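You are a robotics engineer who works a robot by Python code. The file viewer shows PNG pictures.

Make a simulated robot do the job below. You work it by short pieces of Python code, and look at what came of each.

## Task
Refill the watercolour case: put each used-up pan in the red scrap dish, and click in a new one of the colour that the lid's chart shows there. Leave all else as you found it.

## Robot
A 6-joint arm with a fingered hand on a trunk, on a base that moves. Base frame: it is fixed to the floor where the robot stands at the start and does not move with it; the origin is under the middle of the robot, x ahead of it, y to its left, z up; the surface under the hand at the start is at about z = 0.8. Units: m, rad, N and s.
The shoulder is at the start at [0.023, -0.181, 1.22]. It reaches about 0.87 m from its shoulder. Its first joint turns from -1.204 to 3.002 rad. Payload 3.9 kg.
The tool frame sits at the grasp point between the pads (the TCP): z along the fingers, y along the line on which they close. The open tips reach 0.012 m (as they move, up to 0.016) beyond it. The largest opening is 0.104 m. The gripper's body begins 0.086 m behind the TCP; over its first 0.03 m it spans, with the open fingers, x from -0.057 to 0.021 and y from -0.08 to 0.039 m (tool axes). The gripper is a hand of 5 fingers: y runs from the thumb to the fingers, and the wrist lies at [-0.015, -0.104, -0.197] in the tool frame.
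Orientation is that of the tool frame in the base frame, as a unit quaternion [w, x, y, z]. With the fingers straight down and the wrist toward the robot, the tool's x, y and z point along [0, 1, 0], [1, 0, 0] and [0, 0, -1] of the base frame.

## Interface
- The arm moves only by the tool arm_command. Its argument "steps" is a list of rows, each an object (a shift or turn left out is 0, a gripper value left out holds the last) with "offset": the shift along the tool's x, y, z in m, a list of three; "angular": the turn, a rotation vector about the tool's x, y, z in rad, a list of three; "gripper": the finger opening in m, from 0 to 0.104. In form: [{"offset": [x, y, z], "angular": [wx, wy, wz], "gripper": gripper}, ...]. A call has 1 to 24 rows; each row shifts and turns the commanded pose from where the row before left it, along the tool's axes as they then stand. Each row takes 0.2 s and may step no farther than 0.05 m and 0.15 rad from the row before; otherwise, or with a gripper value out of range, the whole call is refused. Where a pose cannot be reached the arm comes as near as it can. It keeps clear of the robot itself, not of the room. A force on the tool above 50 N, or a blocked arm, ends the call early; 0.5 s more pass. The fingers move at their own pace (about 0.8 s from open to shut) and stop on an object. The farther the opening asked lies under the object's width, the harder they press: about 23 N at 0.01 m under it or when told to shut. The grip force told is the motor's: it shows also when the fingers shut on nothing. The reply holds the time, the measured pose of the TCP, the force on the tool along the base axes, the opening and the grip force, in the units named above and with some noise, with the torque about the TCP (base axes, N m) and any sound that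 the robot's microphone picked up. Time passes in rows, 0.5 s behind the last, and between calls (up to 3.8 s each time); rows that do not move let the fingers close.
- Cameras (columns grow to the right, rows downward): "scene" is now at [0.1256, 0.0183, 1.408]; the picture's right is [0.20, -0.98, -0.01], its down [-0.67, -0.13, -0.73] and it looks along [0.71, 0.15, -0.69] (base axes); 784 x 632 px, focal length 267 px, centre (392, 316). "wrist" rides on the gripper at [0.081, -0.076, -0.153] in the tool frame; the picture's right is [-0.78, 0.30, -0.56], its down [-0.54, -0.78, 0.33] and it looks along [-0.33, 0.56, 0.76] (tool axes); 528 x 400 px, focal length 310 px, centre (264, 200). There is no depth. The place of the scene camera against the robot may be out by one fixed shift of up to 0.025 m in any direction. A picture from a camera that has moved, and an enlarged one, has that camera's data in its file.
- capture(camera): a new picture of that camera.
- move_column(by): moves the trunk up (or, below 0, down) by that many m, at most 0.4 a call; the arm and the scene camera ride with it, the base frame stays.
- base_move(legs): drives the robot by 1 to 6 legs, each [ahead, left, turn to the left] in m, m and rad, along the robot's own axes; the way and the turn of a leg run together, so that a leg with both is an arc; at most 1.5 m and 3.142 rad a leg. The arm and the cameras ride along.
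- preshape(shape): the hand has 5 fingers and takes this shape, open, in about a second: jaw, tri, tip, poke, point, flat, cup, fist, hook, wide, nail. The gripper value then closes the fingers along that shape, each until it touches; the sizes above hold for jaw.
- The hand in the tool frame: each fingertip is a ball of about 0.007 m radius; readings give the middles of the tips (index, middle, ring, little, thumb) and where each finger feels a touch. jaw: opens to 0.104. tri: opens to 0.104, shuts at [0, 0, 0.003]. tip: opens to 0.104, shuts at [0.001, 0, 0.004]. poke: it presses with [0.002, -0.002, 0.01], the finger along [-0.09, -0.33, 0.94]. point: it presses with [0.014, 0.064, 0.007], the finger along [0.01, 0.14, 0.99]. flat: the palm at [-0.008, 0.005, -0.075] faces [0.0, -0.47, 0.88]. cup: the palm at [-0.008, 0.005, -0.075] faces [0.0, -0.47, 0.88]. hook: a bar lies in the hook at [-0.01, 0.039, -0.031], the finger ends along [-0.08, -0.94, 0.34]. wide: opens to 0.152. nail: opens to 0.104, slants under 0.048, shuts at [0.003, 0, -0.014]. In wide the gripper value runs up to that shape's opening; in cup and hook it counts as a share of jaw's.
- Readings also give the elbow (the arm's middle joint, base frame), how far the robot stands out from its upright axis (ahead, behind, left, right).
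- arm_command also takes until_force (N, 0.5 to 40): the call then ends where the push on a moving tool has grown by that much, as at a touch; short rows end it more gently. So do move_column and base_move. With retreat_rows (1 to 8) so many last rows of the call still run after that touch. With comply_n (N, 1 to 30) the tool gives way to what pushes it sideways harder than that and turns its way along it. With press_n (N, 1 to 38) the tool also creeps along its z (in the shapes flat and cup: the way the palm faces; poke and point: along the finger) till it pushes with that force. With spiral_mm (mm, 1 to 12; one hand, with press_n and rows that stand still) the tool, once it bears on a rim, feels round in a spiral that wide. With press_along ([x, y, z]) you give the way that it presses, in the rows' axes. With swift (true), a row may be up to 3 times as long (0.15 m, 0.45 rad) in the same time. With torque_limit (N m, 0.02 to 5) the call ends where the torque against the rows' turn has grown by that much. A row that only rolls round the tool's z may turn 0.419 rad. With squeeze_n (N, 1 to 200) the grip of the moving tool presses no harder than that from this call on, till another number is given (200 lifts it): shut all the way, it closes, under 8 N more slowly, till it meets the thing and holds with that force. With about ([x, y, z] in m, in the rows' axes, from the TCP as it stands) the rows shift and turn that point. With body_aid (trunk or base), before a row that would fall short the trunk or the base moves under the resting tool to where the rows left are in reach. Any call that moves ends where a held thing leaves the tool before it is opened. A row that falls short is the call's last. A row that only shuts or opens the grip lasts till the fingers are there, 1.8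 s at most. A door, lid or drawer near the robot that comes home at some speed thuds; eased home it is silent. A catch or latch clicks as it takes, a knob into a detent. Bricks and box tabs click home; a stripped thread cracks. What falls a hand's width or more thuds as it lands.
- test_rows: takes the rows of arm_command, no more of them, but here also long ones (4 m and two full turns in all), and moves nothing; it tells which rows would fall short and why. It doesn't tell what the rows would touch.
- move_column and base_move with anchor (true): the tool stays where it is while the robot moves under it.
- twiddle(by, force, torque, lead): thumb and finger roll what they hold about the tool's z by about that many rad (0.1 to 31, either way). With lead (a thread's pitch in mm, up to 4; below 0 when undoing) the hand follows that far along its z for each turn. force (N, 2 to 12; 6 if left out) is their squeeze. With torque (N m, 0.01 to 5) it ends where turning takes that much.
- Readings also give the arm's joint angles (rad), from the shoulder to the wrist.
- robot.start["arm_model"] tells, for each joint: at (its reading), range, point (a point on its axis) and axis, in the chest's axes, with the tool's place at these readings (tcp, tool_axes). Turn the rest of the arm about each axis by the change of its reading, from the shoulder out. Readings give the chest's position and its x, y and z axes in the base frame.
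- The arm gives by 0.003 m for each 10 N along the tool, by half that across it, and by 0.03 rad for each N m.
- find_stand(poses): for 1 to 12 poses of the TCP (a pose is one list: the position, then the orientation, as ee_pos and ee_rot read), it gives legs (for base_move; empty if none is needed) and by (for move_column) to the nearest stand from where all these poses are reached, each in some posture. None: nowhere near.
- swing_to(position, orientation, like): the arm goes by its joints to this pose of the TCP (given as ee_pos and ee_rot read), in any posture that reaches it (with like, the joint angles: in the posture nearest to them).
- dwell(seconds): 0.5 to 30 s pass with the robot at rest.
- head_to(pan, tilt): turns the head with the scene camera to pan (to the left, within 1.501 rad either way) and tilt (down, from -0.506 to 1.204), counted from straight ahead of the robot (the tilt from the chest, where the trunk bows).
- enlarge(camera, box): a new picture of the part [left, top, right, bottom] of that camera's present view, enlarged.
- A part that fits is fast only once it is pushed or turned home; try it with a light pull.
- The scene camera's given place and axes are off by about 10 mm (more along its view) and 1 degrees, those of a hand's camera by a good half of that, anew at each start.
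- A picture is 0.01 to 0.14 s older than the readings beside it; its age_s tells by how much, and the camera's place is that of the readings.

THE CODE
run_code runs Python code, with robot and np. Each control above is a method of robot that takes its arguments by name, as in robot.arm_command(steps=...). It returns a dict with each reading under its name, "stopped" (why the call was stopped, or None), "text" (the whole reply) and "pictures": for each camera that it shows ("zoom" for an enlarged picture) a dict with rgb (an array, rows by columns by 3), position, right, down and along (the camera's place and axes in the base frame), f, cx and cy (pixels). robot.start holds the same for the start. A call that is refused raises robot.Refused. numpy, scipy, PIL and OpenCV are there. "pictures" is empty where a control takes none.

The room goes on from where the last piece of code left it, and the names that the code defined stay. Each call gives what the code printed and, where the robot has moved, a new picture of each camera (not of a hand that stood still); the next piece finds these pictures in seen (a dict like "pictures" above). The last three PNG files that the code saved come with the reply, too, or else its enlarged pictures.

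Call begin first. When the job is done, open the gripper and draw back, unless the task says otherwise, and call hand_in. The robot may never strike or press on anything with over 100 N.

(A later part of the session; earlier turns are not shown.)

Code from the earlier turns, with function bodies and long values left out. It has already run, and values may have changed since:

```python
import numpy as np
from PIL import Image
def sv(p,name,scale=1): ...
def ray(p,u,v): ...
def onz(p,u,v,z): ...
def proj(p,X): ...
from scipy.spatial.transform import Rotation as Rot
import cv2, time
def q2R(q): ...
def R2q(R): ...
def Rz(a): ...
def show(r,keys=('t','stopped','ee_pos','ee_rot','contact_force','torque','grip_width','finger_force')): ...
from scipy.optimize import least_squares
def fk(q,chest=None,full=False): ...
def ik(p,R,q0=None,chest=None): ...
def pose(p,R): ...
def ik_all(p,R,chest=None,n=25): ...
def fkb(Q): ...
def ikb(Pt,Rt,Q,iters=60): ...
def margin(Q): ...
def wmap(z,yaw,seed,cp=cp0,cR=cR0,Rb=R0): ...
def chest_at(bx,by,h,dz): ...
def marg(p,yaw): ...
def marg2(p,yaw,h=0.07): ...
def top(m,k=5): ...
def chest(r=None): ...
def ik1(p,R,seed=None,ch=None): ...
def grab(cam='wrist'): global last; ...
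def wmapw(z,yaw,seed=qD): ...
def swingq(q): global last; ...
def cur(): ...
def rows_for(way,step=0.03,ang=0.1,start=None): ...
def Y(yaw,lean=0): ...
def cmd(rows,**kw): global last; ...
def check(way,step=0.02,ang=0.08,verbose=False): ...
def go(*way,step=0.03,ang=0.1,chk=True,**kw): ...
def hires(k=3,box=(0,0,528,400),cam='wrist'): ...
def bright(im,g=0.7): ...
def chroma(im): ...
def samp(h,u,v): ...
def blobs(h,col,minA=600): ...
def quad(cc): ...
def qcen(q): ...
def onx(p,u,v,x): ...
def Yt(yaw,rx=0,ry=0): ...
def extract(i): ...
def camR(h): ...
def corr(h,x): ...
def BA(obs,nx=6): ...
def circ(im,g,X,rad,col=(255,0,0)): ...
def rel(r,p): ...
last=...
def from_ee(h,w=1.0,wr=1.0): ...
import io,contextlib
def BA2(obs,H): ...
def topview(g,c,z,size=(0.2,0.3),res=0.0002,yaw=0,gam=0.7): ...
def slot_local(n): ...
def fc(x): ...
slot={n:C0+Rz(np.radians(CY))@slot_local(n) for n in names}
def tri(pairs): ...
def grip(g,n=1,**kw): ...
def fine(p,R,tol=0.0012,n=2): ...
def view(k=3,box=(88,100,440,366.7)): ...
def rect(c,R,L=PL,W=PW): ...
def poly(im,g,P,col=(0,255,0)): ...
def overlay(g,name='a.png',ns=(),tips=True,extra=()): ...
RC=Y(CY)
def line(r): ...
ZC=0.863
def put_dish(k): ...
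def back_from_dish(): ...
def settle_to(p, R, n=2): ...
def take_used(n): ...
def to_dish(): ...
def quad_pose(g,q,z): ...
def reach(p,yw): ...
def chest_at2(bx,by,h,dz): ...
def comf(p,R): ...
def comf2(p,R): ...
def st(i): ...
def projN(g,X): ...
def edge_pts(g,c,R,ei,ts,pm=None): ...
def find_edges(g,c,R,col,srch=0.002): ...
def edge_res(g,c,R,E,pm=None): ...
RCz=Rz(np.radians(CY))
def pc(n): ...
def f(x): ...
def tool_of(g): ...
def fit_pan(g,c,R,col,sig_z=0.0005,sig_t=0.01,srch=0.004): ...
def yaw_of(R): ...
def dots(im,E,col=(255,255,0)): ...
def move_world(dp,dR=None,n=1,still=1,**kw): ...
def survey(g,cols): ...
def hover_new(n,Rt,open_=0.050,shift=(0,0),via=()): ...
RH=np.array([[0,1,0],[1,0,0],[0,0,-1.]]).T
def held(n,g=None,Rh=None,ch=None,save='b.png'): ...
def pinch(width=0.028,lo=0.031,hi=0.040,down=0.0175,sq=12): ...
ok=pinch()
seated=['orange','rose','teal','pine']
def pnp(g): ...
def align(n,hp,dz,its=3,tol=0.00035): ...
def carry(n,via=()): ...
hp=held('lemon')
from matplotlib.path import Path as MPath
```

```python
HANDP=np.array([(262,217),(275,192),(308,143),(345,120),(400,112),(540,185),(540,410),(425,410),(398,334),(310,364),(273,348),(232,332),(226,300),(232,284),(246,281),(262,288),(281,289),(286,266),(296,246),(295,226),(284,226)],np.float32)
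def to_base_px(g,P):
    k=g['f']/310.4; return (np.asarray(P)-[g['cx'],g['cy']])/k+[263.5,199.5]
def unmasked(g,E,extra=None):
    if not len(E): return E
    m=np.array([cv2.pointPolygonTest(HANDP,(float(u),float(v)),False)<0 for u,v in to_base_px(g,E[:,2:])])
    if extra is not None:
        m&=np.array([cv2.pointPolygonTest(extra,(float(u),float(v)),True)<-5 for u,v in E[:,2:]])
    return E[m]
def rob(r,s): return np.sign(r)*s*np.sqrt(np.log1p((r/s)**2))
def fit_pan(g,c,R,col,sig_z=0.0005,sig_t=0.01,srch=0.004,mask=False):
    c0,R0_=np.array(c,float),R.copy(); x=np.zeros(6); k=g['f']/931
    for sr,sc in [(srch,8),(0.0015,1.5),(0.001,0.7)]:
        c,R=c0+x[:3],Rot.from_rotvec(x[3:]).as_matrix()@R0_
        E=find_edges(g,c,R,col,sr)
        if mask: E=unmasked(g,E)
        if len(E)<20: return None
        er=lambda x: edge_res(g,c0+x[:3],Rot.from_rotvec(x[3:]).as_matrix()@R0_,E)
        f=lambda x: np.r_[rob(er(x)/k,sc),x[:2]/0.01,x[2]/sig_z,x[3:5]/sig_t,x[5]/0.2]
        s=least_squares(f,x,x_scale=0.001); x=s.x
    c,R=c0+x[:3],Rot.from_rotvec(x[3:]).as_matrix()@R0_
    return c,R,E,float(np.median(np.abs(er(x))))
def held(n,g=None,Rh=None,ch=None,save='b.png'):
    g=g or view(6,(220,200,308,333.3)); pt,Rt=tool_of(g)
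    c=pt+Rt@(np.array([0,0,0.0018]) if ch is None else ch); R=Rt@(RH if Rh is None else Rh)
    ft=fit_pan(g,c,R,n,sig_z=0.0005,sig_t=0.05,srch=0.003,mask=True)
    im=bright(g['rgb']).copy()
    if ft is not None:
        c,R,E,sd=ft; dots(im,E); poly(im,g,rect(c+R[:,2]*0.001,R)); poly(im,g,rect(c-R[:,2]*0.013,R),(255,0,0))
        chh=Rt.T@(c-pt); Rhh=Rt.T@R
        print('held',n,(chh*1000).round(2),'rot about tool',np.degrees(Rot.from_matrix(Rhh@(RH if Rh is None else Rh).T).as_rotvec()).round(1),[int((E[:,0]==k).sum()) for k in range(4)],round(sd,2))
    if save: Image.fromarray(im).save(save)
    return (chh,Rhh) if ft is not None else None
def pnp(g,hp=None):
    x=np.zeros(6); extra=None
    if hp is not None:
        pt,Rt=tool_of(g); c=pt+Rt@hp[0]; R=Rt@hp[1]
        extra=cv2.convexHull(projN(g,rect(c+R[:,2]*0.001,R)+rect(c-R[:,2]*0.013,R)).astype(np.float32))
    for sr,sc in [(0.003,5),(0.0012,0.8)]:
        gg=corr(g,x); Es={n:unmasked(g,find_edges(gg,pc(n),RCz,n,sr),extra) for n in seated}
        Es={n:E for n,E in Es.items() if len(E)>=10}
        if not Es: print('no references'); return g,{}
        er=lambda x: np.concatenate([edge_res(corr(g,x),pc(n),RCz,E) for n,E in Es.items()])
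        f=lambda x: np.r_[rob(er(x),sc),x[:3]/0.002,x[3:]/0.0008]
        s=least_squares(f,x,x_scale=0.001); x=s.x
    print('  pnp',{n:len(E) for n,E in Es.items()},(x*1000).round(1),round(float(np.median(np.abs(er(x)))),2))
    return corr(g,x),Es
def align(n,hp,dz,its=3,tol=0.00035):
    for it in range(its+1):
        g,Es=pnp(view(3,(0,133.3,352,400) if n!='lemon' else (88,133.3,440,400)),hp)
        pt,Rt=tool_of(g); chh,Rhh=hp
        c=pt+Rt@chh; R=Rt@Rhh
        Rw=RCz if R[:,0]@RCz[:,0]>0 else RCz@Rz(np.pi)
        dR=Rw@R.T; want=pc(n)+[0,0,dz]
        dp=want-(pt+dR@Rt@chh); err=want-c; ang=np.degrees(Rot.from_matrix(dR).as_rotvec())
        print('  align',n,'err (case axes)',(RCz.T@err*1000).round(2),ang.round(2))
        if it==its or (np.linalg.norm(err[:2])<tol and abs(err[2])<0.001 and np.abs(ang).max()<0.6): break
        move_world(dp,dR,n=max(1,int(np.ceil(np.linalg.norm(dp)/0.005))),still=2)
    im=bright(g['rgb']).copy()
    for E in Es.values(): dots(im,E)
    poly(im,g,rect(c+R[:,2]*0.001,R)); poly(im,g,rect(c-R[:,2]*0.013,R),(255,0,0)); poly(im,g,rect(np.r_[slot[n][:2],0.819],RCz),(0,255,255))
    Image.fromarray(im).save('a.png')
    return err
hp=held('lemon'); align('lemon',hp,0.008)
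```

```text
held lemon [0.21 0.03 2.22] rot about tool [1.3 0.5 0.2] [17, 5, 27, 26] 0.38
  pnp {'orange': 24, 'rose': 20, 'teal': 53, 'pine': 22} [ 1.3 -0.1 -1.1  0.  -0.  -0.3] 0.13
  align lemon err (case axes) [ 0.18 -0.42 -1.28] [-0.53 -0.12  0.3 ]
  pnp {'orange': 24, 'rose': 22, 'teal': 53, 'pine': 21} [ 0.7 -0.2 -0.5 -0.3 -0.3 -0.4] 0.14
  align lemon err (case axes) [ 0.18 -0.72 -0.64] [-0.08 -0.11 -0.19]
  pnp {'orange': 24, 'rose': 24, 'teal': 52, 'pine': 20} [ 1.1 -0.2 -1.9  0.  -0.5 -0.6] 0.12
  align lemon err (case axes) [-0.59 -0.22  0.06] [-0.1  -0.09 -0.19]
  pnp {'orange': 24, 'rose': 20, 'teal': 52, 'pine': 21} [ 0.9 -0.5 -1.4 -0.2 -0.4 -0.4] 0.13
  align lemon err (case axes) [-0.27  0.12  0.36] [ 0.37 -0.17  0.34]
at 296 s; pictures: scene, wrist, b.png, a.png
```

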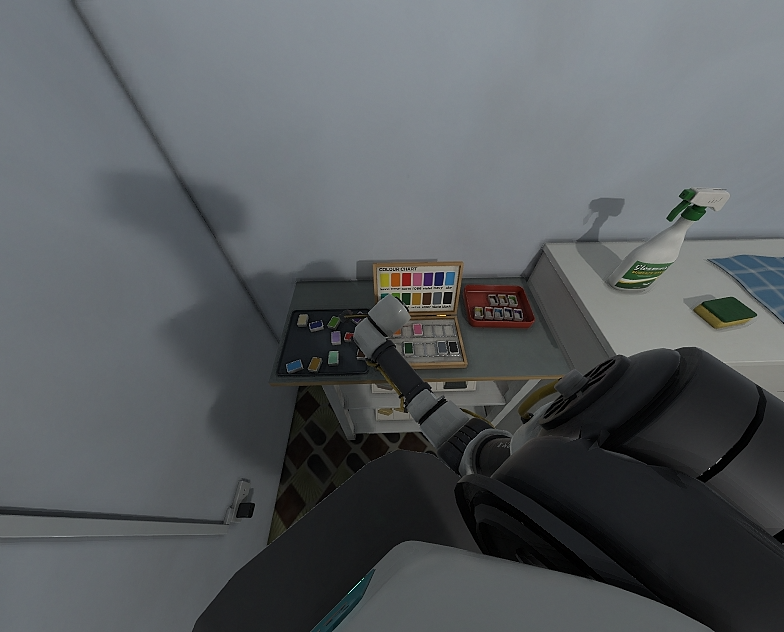

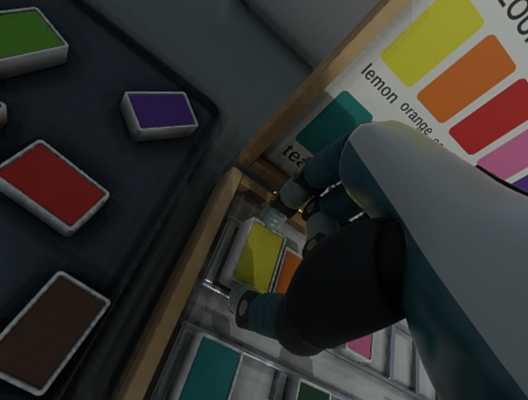

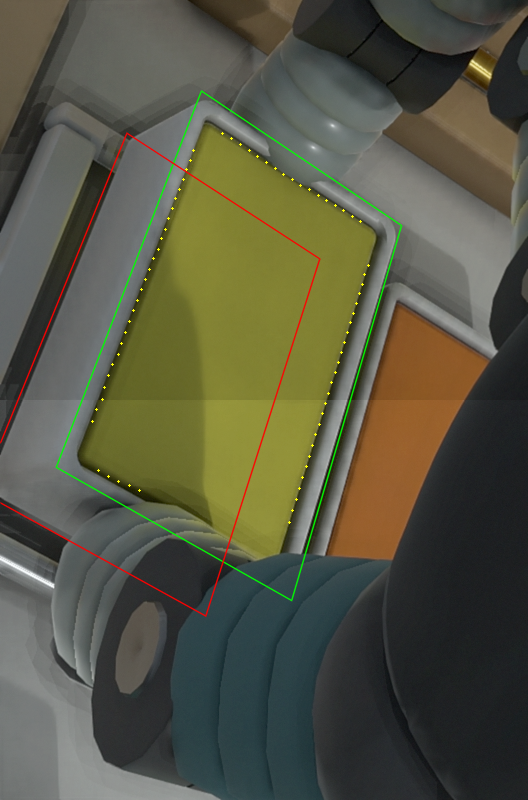

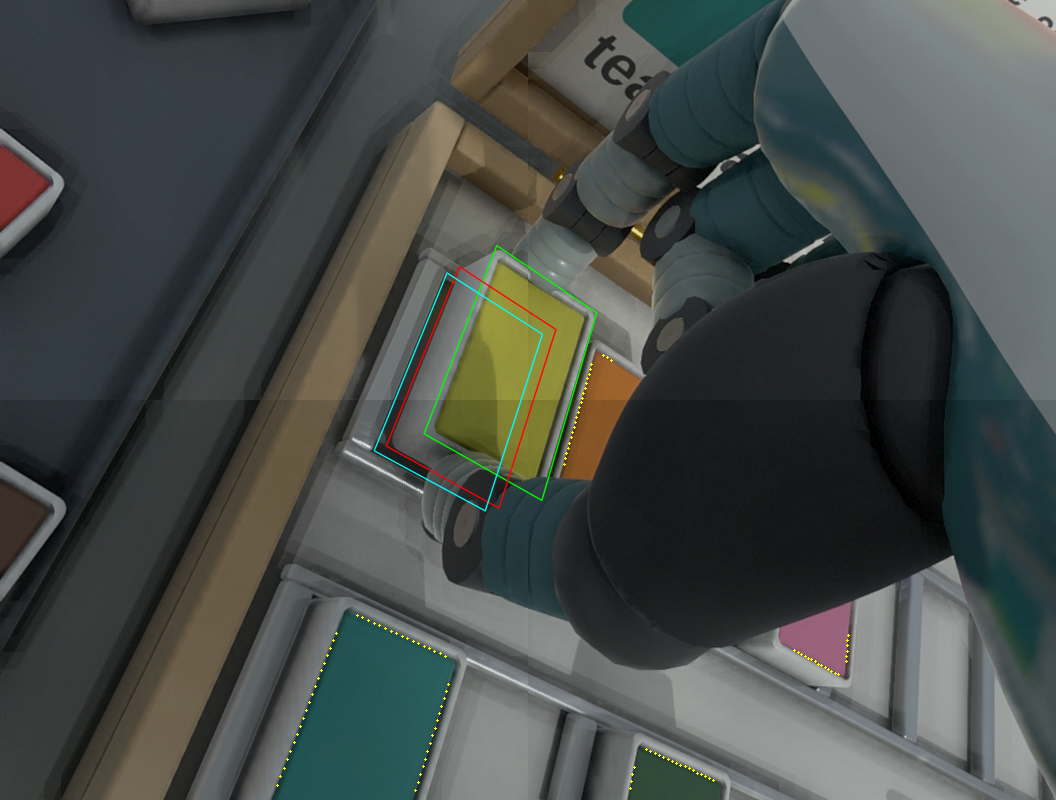

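```python
def height(n,hp):
    with contextlib.redirect_stdout(io.StringIO()):
        g,Es=pnp(view(3,(0,133.3,352,400) if n!='lemon' else (88,133.3,440,400)),hp)
    pt,Rt=tool_of(g); ft=fit_pan(g,pt+Rt@hp[0],Rt@hp[1],n,sig_z=0.001,sig_t=0.05,srch=0.002,mask=True)
    if ft is None: print('no fit'); return g,None
    e=RCz.T@(ft[0]-pc(n)); R=ft[1] if ft[1][:,0]@RCz[:,0]>0 else ft[1]@Rz(np.pi)
    print('  pan vs seat mm',(e*1000).round(2),np.degrees(Rot.from_matrix(RCz.T@R).as_rotvec()).round(1),'tool z',pt[2].round(4)); return g,e
def push_in(first=0.003,maxF=10,nmax=11):
    r=move_world([0,0,-first],n=2,still=3); line(r); clicked=False
    for i in range(nmax):
        r=move_world([0,0,-0.001],still=3); line(r)
        if 'click' in r['text']: clicked=True; break
        if r['mean force'][2]>maxF: break
    return clicked
ck=push_in(); print(ck); g,e=height('lemon',hp); overlay(g,'a.png',ns=['lemon'],tips=False)
```

```text
296.8 [0.5744, 0.0888, 0.8356] F [0.25, -0.28, -0.23] w 0.0342 11.8 ['touch: [[-0.0001, 0.02, 0.0042], -, -, -, [-0.0003, -0.0208, 0.0029]]']
297.8 [0.5751, 0.0873, 0.8342] F [-0.1, -0.43, 0.17] w 0.0342 11.6 ['touch: [[0.0007, 0.0203, 0.0047], -, -, -, [0.0014, -0.0194, 0.0032]]']
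298.9 [0.5743, 0.0883, 0.8333] F [-0.53, -0.18, 0.74] w 0.0342 12.4 ['touch: [[-0.0003, 0.0201, 0.0038], -, -, -, [0.0, -0.0205, 0.0029]]']
299.8 [0.5742, 0.0884, 0.8332] F [-0.6, 0.46, 0.06] w 0.0344 12.3 ['touch: [[-0.0001, 0.0198, 0.0047], -, -, -, [0.0001, -0.02, 0.0028]]']
300.7 [0.5748, 0.0881, 0.8317] F [-0.29, 1.14, -0.11] w 0.0344 11.7 ['touch: [[0.0004, 0.0201, 0.0038], -, -, -, [0.0007, -0.0195, 0.0027]]']
301.6 [0.5747, 0.0882, 0.8306] F [-0.65, 2.44, 2.08] w 0.0344 11.9 ['touch: [[0.0009, 0.0197, 0.0039], -, -, -, [0.0002, -0.02, 0.003]]', 'heard: snap']
302.5 [0.5748, 0.0881, 0.8306] F [-1.49, 2.1, 1.61] w 0.0344 11.8 ['touch: [[0.001, 0.0202, 0.0044], -, -, -, [-0.001, -0.02, 0.0025]]']
303.4 [0.5752, 0.0883, 0.8304] F [-2.17, 1.6, 4.0] w 0.0343 12.4 ['touch: [[0.001, 0.0201, 0.0042], -, -, -, [0.0003, -0.0201, 0.0036]]']
304.3 [0.5741, 0.0882, 0.8308] F [-2.55, 1.0, 5.25] w 0.0343 12.1 ['touch: [[0.0008, 0.0195, 0.0047], -, -, -, [-0.0001, -0.0202, 0.0034]]']
305.2 [0.5739, 0.0881, 0.8307] F [-1.39, 1.88, 6.46] w 0.0343 11.9 ['touch: [[0.001, 0.0205, 0.0041], -, -, -, [-0.0003, -0.0203, 0.0031]]']
306.1 [0.5739, 0.0881, 0.8305] F [-1.53, 1.65, 8.07] w 0.0344 12.5 ['touch: [[0.0005, 0.0198, 0.0043], -, -, -, [0.0003, -0.0203, 0.0036]]']
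307.0 [0.5736, 0.0876, 0.829] F [-1.92, 1.44, 10.08] w 0.0344 12.1 ['touch: [[0.0009, 0.0204, 0.0043], -, -, -, [0.0013, -0.0196, 0.0024]]']
False
  pan vs seat mm [ 0.17 -0.16 -0.41] [-0.9  0.1 -0. ] tool z 0.8305
at 307 s; pictures: scene, wrist, a.png
```

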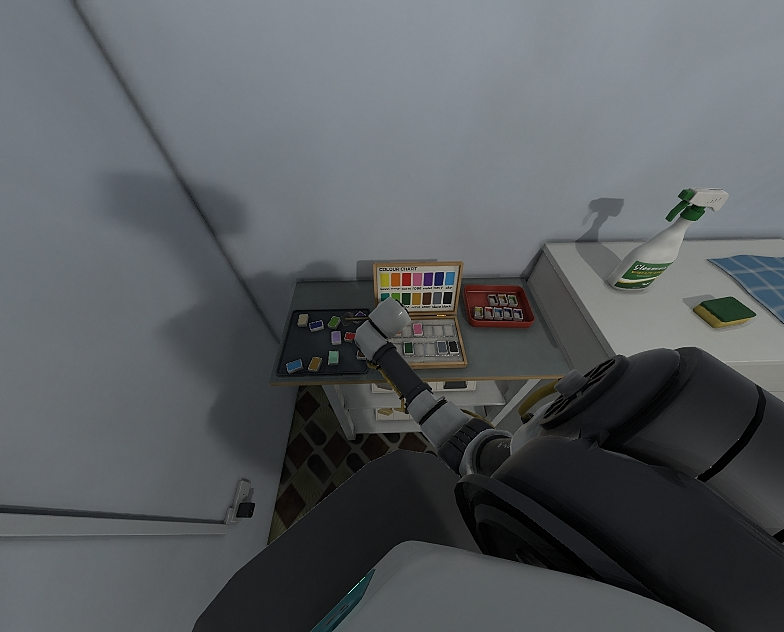

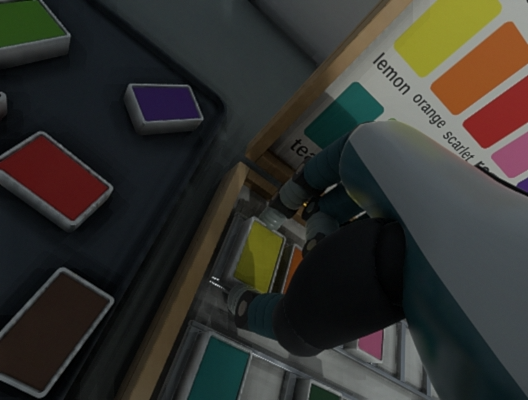

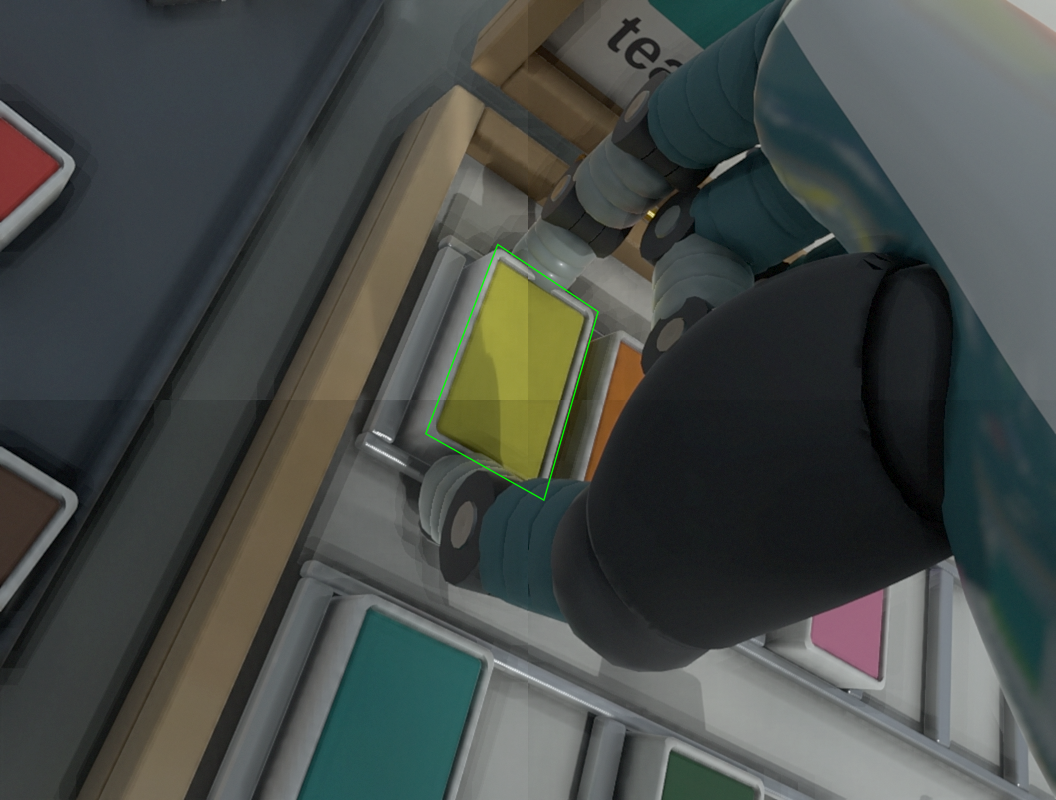

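```python
def light_pull():
    fz=last['mean force'][2]
    if fz>3: r=move_world([0,0,0.0006*(fz-2)],n=2,still=3); line(r)
    for i in range(7):
        r=move_world([0,0,0.0006],still=4); line(r)
        if 'pop' in r['text']: return False
        if r['mean force'][2]<-1.1: 
            r=move_world([0,0,-0.0008],still=2); line(r); return True
    return False
def release():
    r=cmd([{'gripper':0.047},{}]); line(r)
    move_world([0,0,0.014],n=3,still=0); r=move_world([0,0,0.02],n=2); line(r)
ok=light_pull(); print(ok)
if ok: release()
g=view(); overlay(g,'a.png',ns=['lemon'],tips=False)
```

```text
308.1 [0.5743, 0.0877, 0.8306] F [-1.39, 0.99, 3.74] w 0.0343 12.3 ['touch: [[0.0004, 0.02, 0.0046], -, -, -, [-0.0003, -0.02, 0.0028]]']
309.2 [0.5744, 0.0876, 0.8307] F [-2.0, 1.79, 2.1] w 0.0343 11.7 ['touch: [[0.0001, 0.0203, 0.0042], -, -, -, [-0.0003, -0.019, 0.0032]]']
310.3 [0.5744, 0.0876, 0.8307] F [-2.3, 1.55, 1.81] w 0.0343 12.2 ['touch: [[0.0012, 0.0198, 0.0038], -, -, -, [-0.0001, -0.0196, 0.0029]]']
311.4 [0.5745, 0.0877, 0.8311] F [-1.8, 0.85, -0.61] w 0.0338 11.9 ['touch: [[0.0017, 0.0197, 0.0045], -, -, -, [0.0006, -0.0201, 0.0031]]']
312.5 [0.5739, 0.0866, 0.8312] F [-1.93, -0.29, -1.33] w 0.0337 12.3 ['touch: [[0.0008, 0.0197, 0.0043], -, -, -, [-0.0009, -0.0203, 0.0024]]']
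313.2 [0.5739, 0.0867, 0.8312] F [-2.49, -0.01, -1.27] w 0.0337 12.1 ['touch: [[0.0008, 0.0202, 0.0048], -, -, -, [0.0005, -0.0197, 0.0028]]']
True
314.8 [0.5754, 0.0873, 0.8322] F [-0.54, -0.08, -0.45] w 0.0471 0.1 []
316.5 [0.5735, 0.088, 0.8653] F [-0.5, -0.3, -0.3] w 0.0472 0.1 []
at 316 s; pictures: scene, wrist, a.png
```

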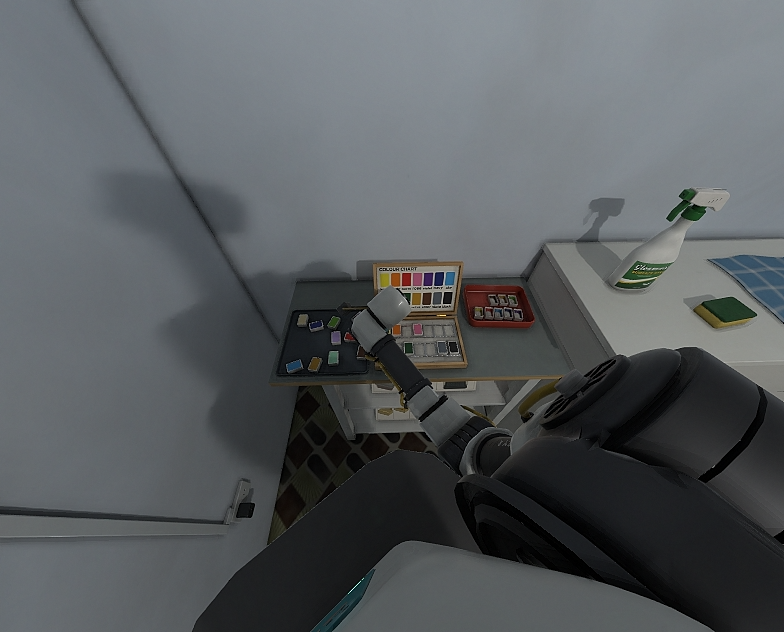

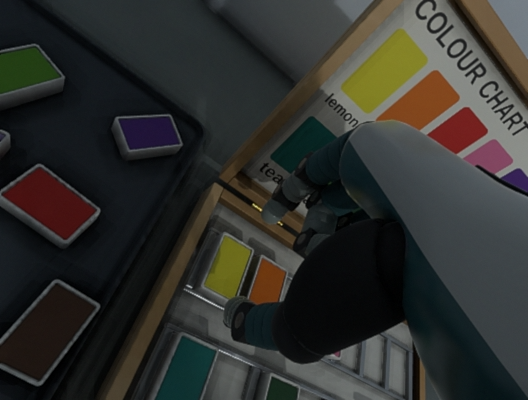

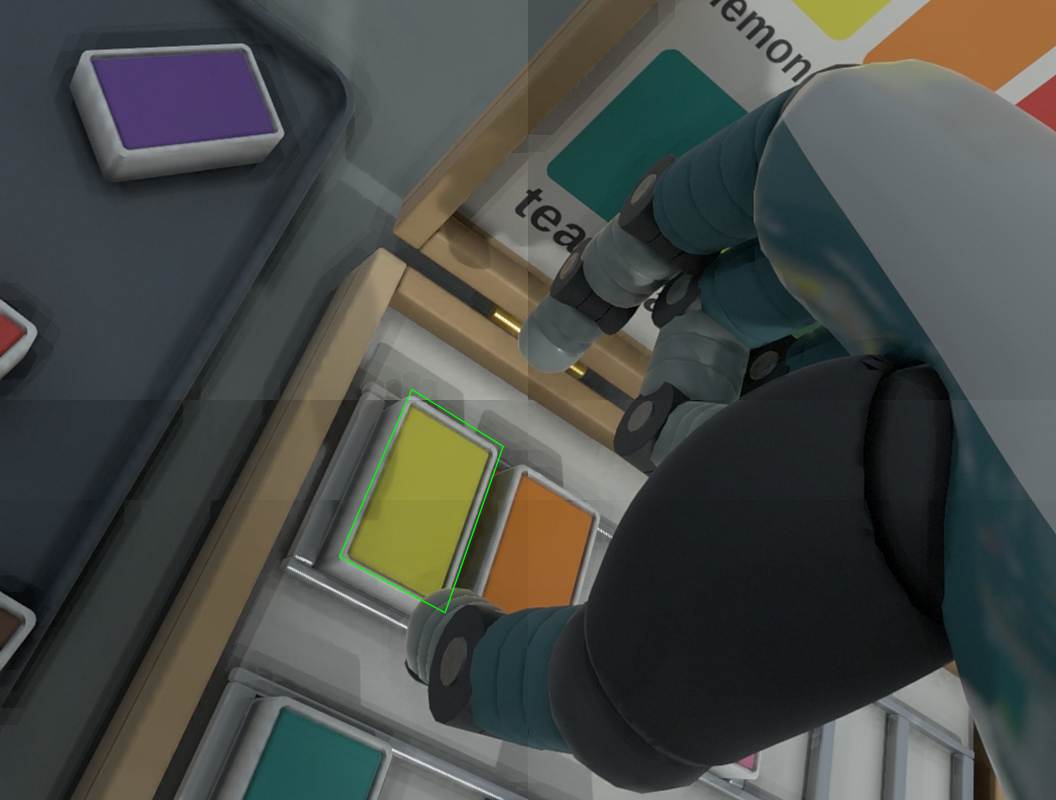

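```python
seated.append('lemon')
def push_in(first=0.004,maxF=10,nmax=11):
    r=move_world([0,0,-first],n=3,still=3); line(r); clicked='snap' in r['text']
    for i in range(nmax):
        if clicked and r['mean force'][2]>3: break
        r=move_world([0,0,-0.001],still=3); line(r)
        if 'snap' in r['text'] or 'click' in r['text']: clicked=True
        if r['mean force'][2]>maxF: break
    return clicked
ft=hover_new('scarlet',Y(85),0.046,(0,-0.0024),via=[((0.55,0.13,ZC),Y(35))]); print(last['fingertips'])
```

```text
off by [-0.7  0.2 -1.9] mm [-0.1  0.  -0. ]
scarlet pan [0.5525 0.1906 0.8165] 85.0 88 0.1 corr [-0.4  0.   1.3] [ 0.1 -0.   0. ]
scarlet pan [0.5529 0.1904 0.8167] 85.0 88 0.08 corr [ 0.3 -1.1 -0.4] [-0.5 -0.1  0. ]
scarlet pan [0.5528 0.1903 0.8169] 85.1 88 0.07 corr [-0.6  0.6 -0.9] [ 0.  -0.2  0.1]
scarlet pan [0.5534 0.1905 0.8169] 85.1 88 0.07 corr [0.2 0.1 0.1] [ 0.  -0.1  0.1]
[[0.001, 0.0296, 0.0033], [-0.0079, -0.003, -0.0481], [-0.025, -0.0071, -0.056], [-0.0366, -0.0083, -0.0618], [-0.0002, -0.0306, 0.0035]]
at 323 s; pictures: scene, wrist, a.png
```

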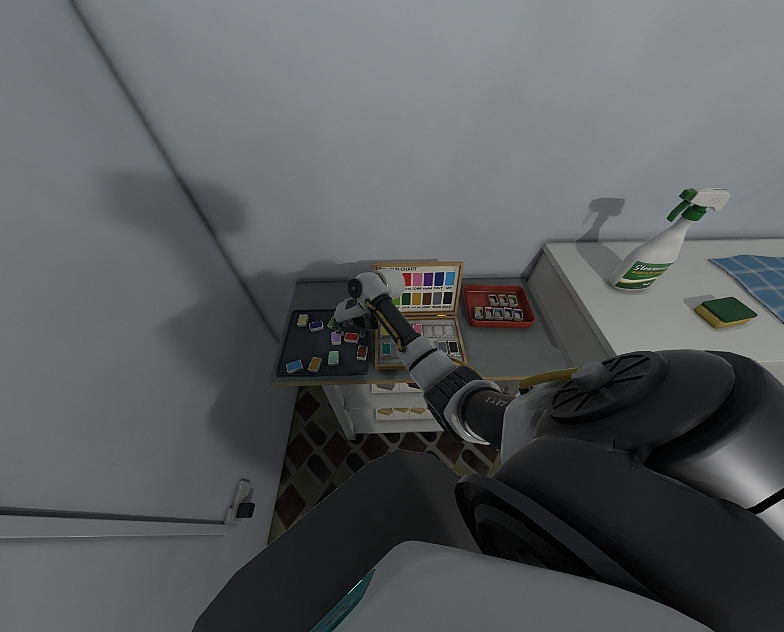

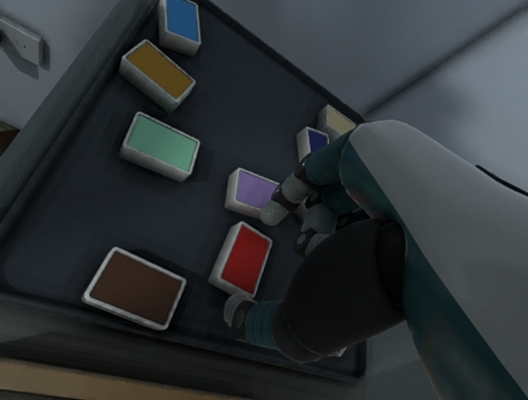

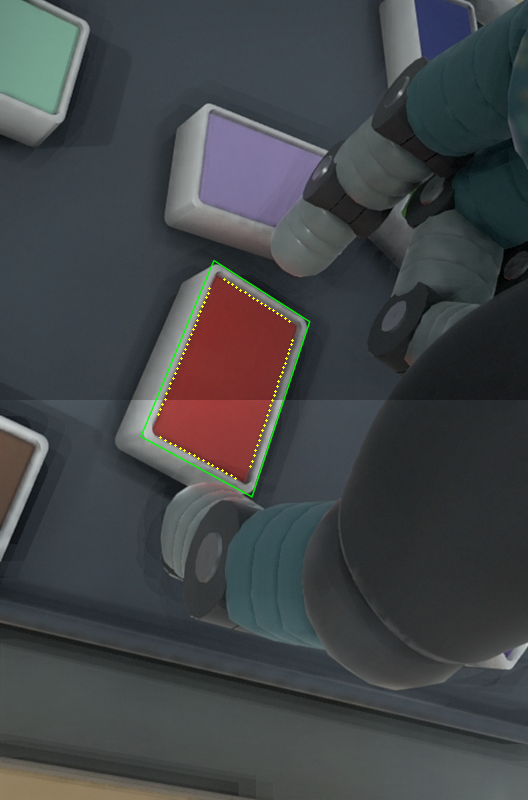

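```python
ok=pinch(); print(ok)
if ok:
    hp=held('scarlet')
    carry('scarlet',via=[((0.55,0.10,ZC),Y(35))])
    hp=held('scarlet'); align('scarlet',hp,0.017,its=1); align('scarlet',hp,0.008)
```

```text
324.2 [0.5529, 0.1877, 0.8166] F [0.9, -1.1, -0.9] w 0.0459 0.1 []
326.0 [0.5527, 0.1877, 0.8166] F [-0.02, 0.07, 0.08] w 0.0334 12.1 ['touch: [[0.0, 0.019, 0.0042], -, -, -, [0.0005, -0.0215, 0.0033]]']
328.0 [0.5518, 0.1877, 0.8631] F [0.2, 0.0, 0.1] w 0.033 12.3 ['touch: [[-0.0003, 0.0183, 0.0038], -, -, -, [-0.0003, -0.0208, 0.0031]]']
True
held scarlet [-0.8  -0.21  1.73] rot about tool [ 0.3 -0.2  0.4] [17, 3, 27, 26] 0.21
  off by [ 0.2 -1.   2.1] mm [-0.3  0.2  0.3]
332.5 [0.5787, 0.0226, 0.8488] F [0.3, 0.6, -0.7] w 0.033 12.3 ['touch: [[0.0004, 0.0181, 0.0034], -, -, -, [0.0003, -0.0211, 0.0033]]']
held scarlet [-0.84 -0.27  1.8 ] rot about tool [ 0.5 -0.1  0.6] [17, 3, 27, 26] 0.24
  pnp {'orange': 88, 'teal': 88, 'pine': 56, 'lemon': 88} [-2.8  0.7 -0.4 -0.7 -1.4 -0.2] 0.3
  align scarlet err (case axes) [ 0.21  0.79 -1.05] [ 0.02 -0.37  0.67]
  pnp {'orange': 88, 'teal': 88, 'pine': 53, 'lemon': 88} [-2.2  1.3  0.5 -0.1 -1.1 -0.2] 0.32
  align scarlet err (case axes) [-0.92  0.35 -0.33] [-0.07 -0.43  0.18]
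  pnp {'orange': 88, 'teal': 88, 'pine': 53, 'lemon': 88} [-2.4  1.3  0.3 -0.1 -1.2 -0.2] 0.32
  align scarlet err (case axes) [-0.92  0.34 -9.35] [-0.06 -0.44  0.18]
  pnp {'orange': 88, 'rose': 24, 'teal': 88, 'pine': 54, 'lemon': 88} [-2.8 -0.3 -0.2 -0.2 -0.5 -0.5] 0.27
  align scarlet err (case axes) [0.85 0.55 0.65] [-0.17 -0.02  0.15]
  pnp {'orange': 88, 'rose': 21, 'teal': 88, 'pine': 53, 'lemon': 88} [-1.7  0.4  0.3  0.5 -0.6  0.1] 0.23
  align scarlet err (case axes) [ 0.01 -0.54 -0.07] [ 0.28  0.5  -0.33]
  pnp {'orange': 88, 'rose': 21, 'teal': 88, 'pine': 51, 'lemon': 88} [-3.1 -0.4  0.7 -0.5 -0.1 -0.2] 0.27
  align scarlet err (case axes) [-0.55  0.07  0.45] [ 0.21 -0.07  0.16]
at 335 s; pictures: scene, wrist, b.png, a.png
```

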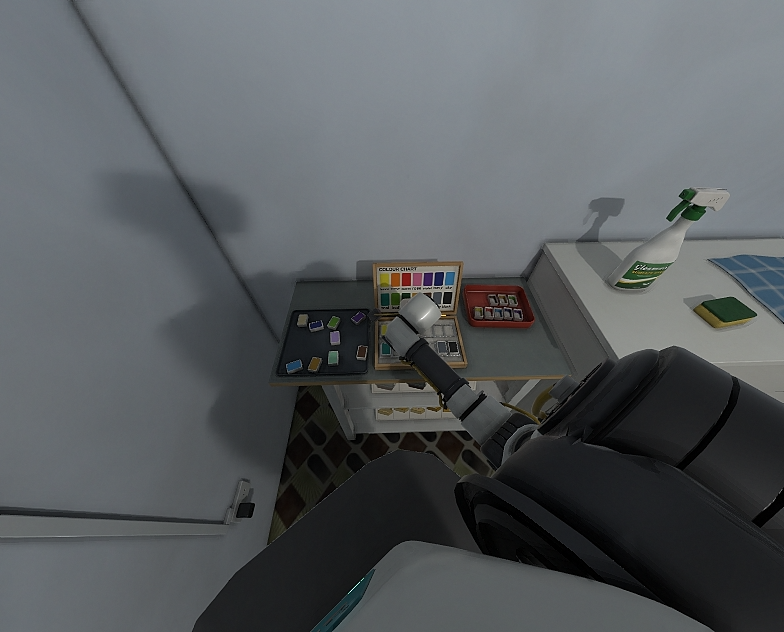

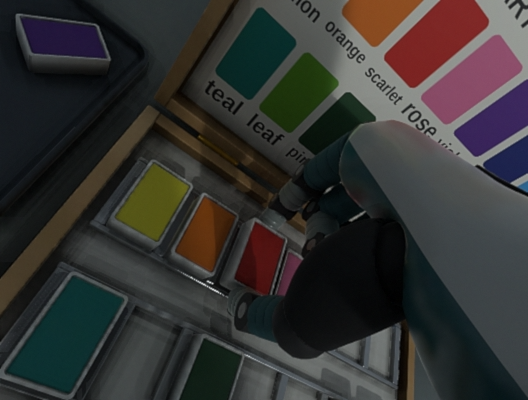

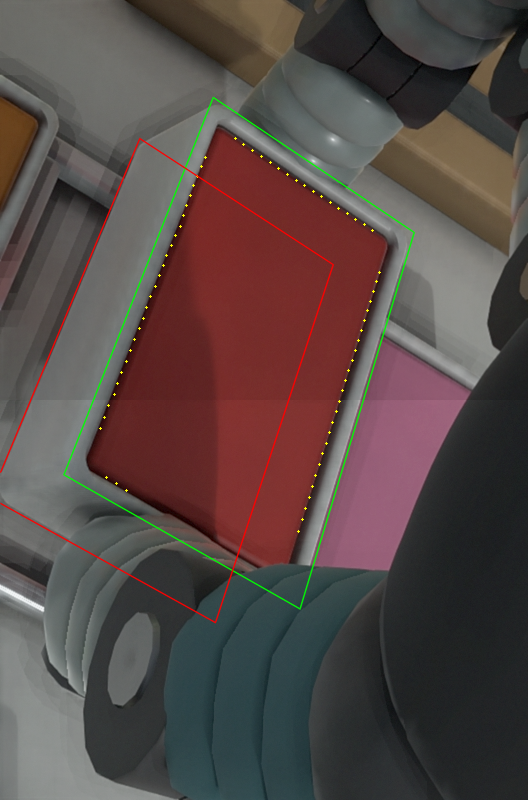

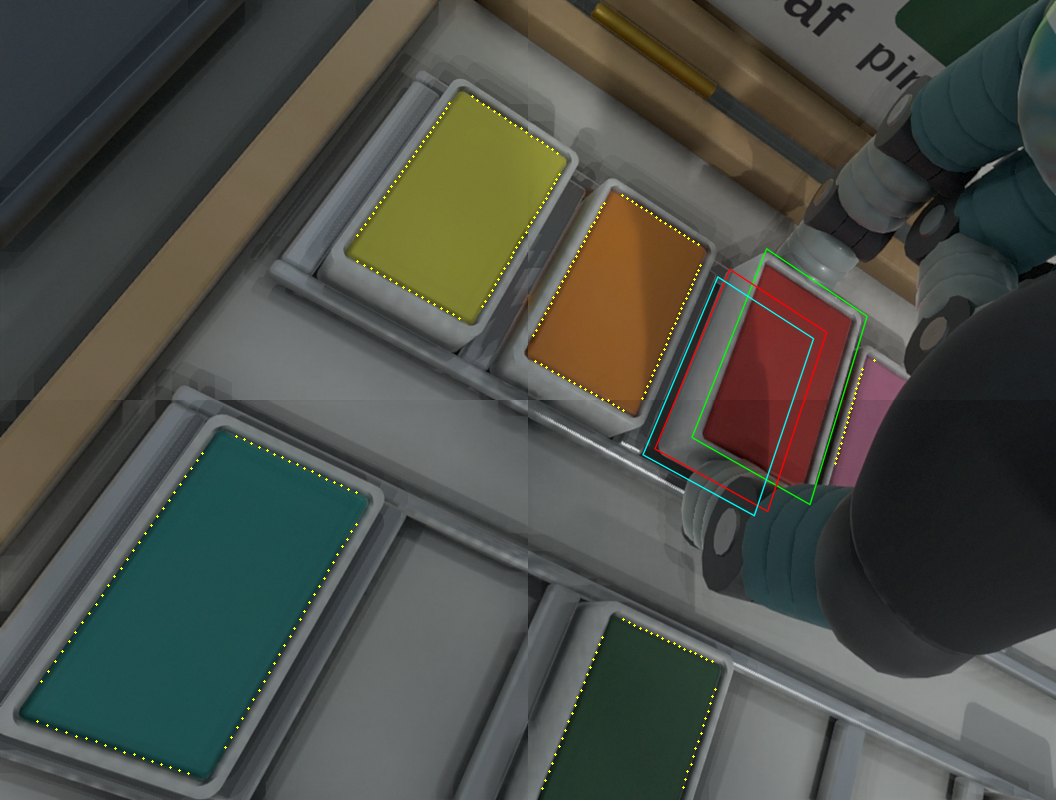

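```python
def seat(n,hp):
    ck=push_in(); print('snap',ck); g,e=height(n,hp)
    ok=False
    if ck:
        ok=light_pull(); print('holds',ok)
        if ok: release(); seated.append(n)
    g=view(); overlay(g,'a.png',ns=[n],tips=False)
    return ok
ok=seat('scarlet',hp)
```

```text
336.7 [0.5791, 0.0249, 0.8335] F [0.12, 0.0, -0.14] w 0.0342 11.2 ['touch: [[0.0006, 0.0179, 0.0041], -, -, -, [-0.0006, -0.0205, 0.0028]]']
337.6 [0.579, 0.0248, 0.8334] F [-0.04, 0.13, -0.64] w 0.0339 12.2 ['touch: [[0.0011, 0.019, 0.004], -, -, -, [0.0005, -0.0208, 0.0024]]']
338.5 [0.5803, 0.0254, 0.8324] F [0.02, -0.06, 0.47] w 0.0339 11.7 ['touch: [[0.0008, 0.0184, 0.0041], -, -, -, [0.0004, -0.0211, 0.003]]']
339.4 [0.5802, 0.0252, 0.832] F [0.99, -0.39, 1.82] w 0.0341 11.8 ['touch: [[0.0009, 0.0188, 0.0037], -, -, -, [0.0002, -0.0216, 0.0028]]']
340.3 [0.5802, 0.0252, 0.832] F [1.26, -1.19, 2.68] w 0.0341 12.1 ['touch: [[0.001, 0.0187, 0.0039], -, -, -, [0.0007, -0.0212, 0.003]]']
341.2 [0.5789, 0.0242, 0.8307] F [0.49, -0.99, 3.0] w 0.0341 12.1 ['touch: [[0.0011, 0.0191, 0.0041], -, -, -, [0.0013, -0.0214, 0.0034]]']
342.1 [0.5789, 0.0241, 0.8302] F [0.75, -1.73, 3.89] w 0.0341 12.0 ['touch: [[0.0003, 0.0187, 0.0042], -, -, -, [0.0014, -0.0209, 0.0033]]']
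343.0 [0.5798, 0.0253, 0.8315] F [0.95, -1.43, 4.77] w 0.0341 11.8 ['touch: [[0.0008, 0.0192, 0.0039], -, -, -, [0.0009, -0.0211, 0.0029]]']
343.9 [0.5798, 0.0253, 0.8313] F [0.74, -1.39, 6.26] w 0.0342 12.0 ['touch: [[0.0013, 0.0192, 0.0038], -, -, -, [0.0007, -0.0211, 0.0031]]']
344.8 [0.5799, 0.0254, 0.8311] F [0.05, -1.74, 8.47] w 0.0344 12.1 ['touch: [[0.0016, 0.0192, 0.004], -, -, -, [0.0009, -0.0214, 0.0034]]']
345.7 [0.5795, 0.0243, 0.829] F [-0.44, -2.06, 10.02] w 0.0347 12.0 ['touch: [[0.0, 0.019, 0.0044], -, -, -, [0.001, -0.0211, 0.0027]]']
snap False
  pan vs seat mm [ 0.33 -0.87  0.19] [ 8.7 -0.5  0.4] tool z 0.8304
at 346 s; pictures: scene, wrist, a.png
```

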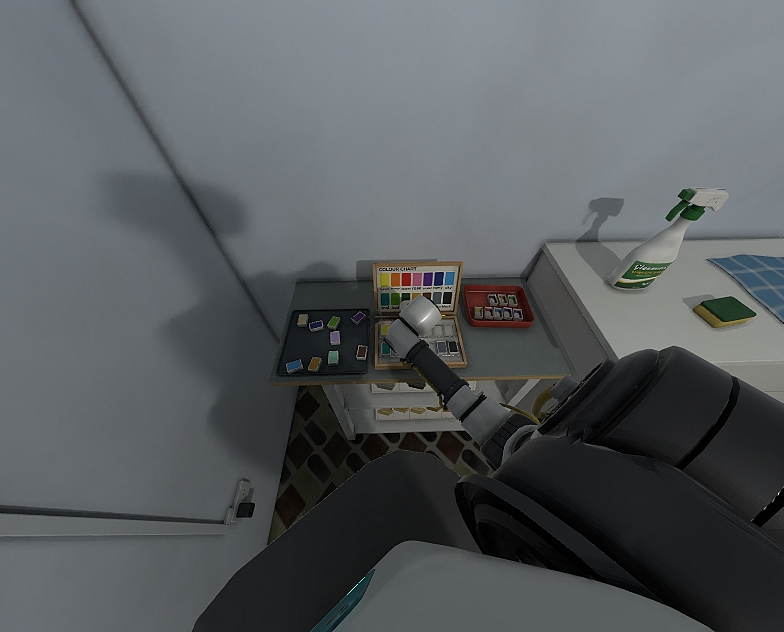

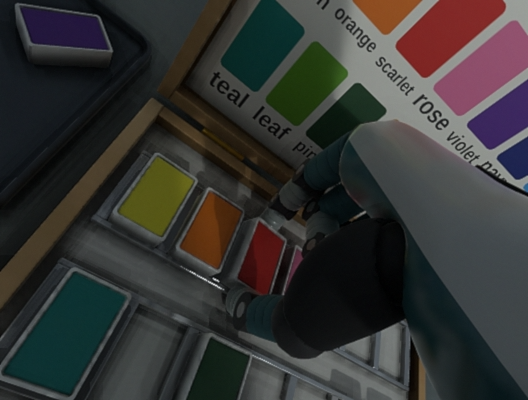

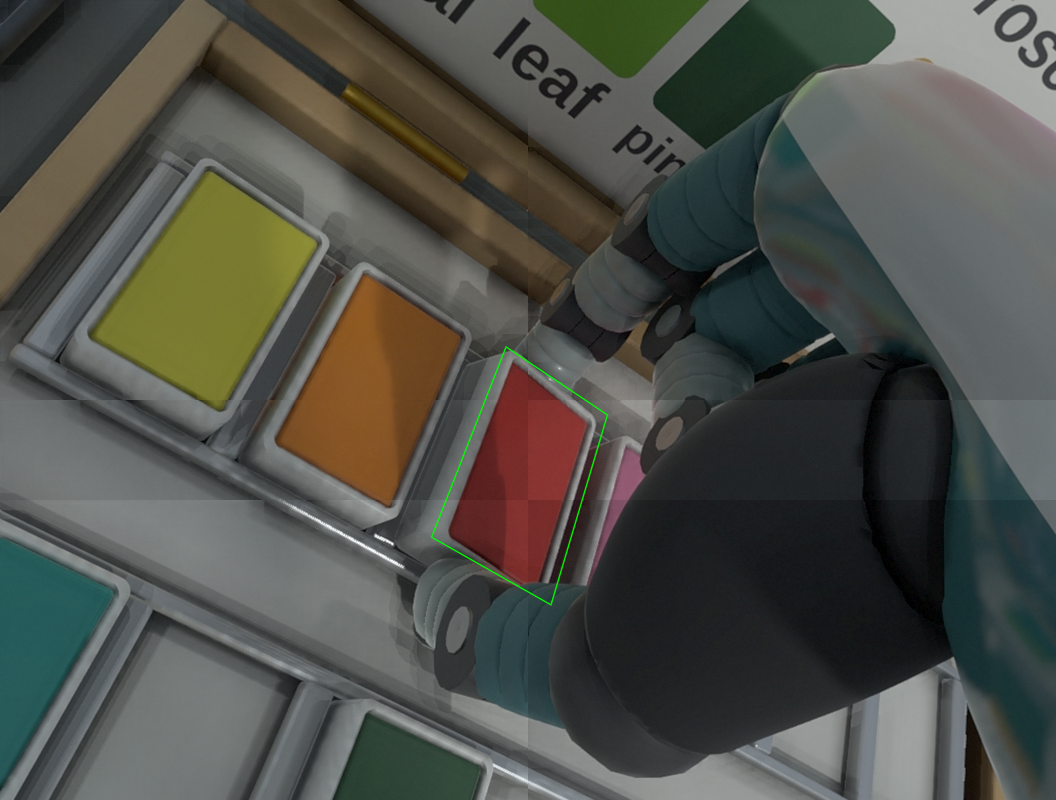

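```python
r=move_world([0,0,0.016],n=6,still=2); line(r)
Rh=Rot.from_rotvec([0,np.radians(8),0]).as_matrix()@RH
hp=held('scarlet',Rh=Rh,ch=hp[0]); print(np.degrees(Rot.from_matrix(hp[1]@RH.T).as_rotvec()))
```

```text
347.6 [0.5789, 0.0259, 0.8398] F [0.33, -0.05, -0.32] w 0.0347 11.5 ['touch: [[0.0012, 0.0188, 0.0041], -, -, -, [0.0027, -0.0209, 0.0032]]']
held scarlet [ 0.14 -0.73  1.66] rot about tool [ 0.1 -5.4  1.6] [17, 4, 27, 26] 0.18
[-0.01641967  2.58845792  1.64527034]
at 348 s; pictures: scene, wrist, b.png
```

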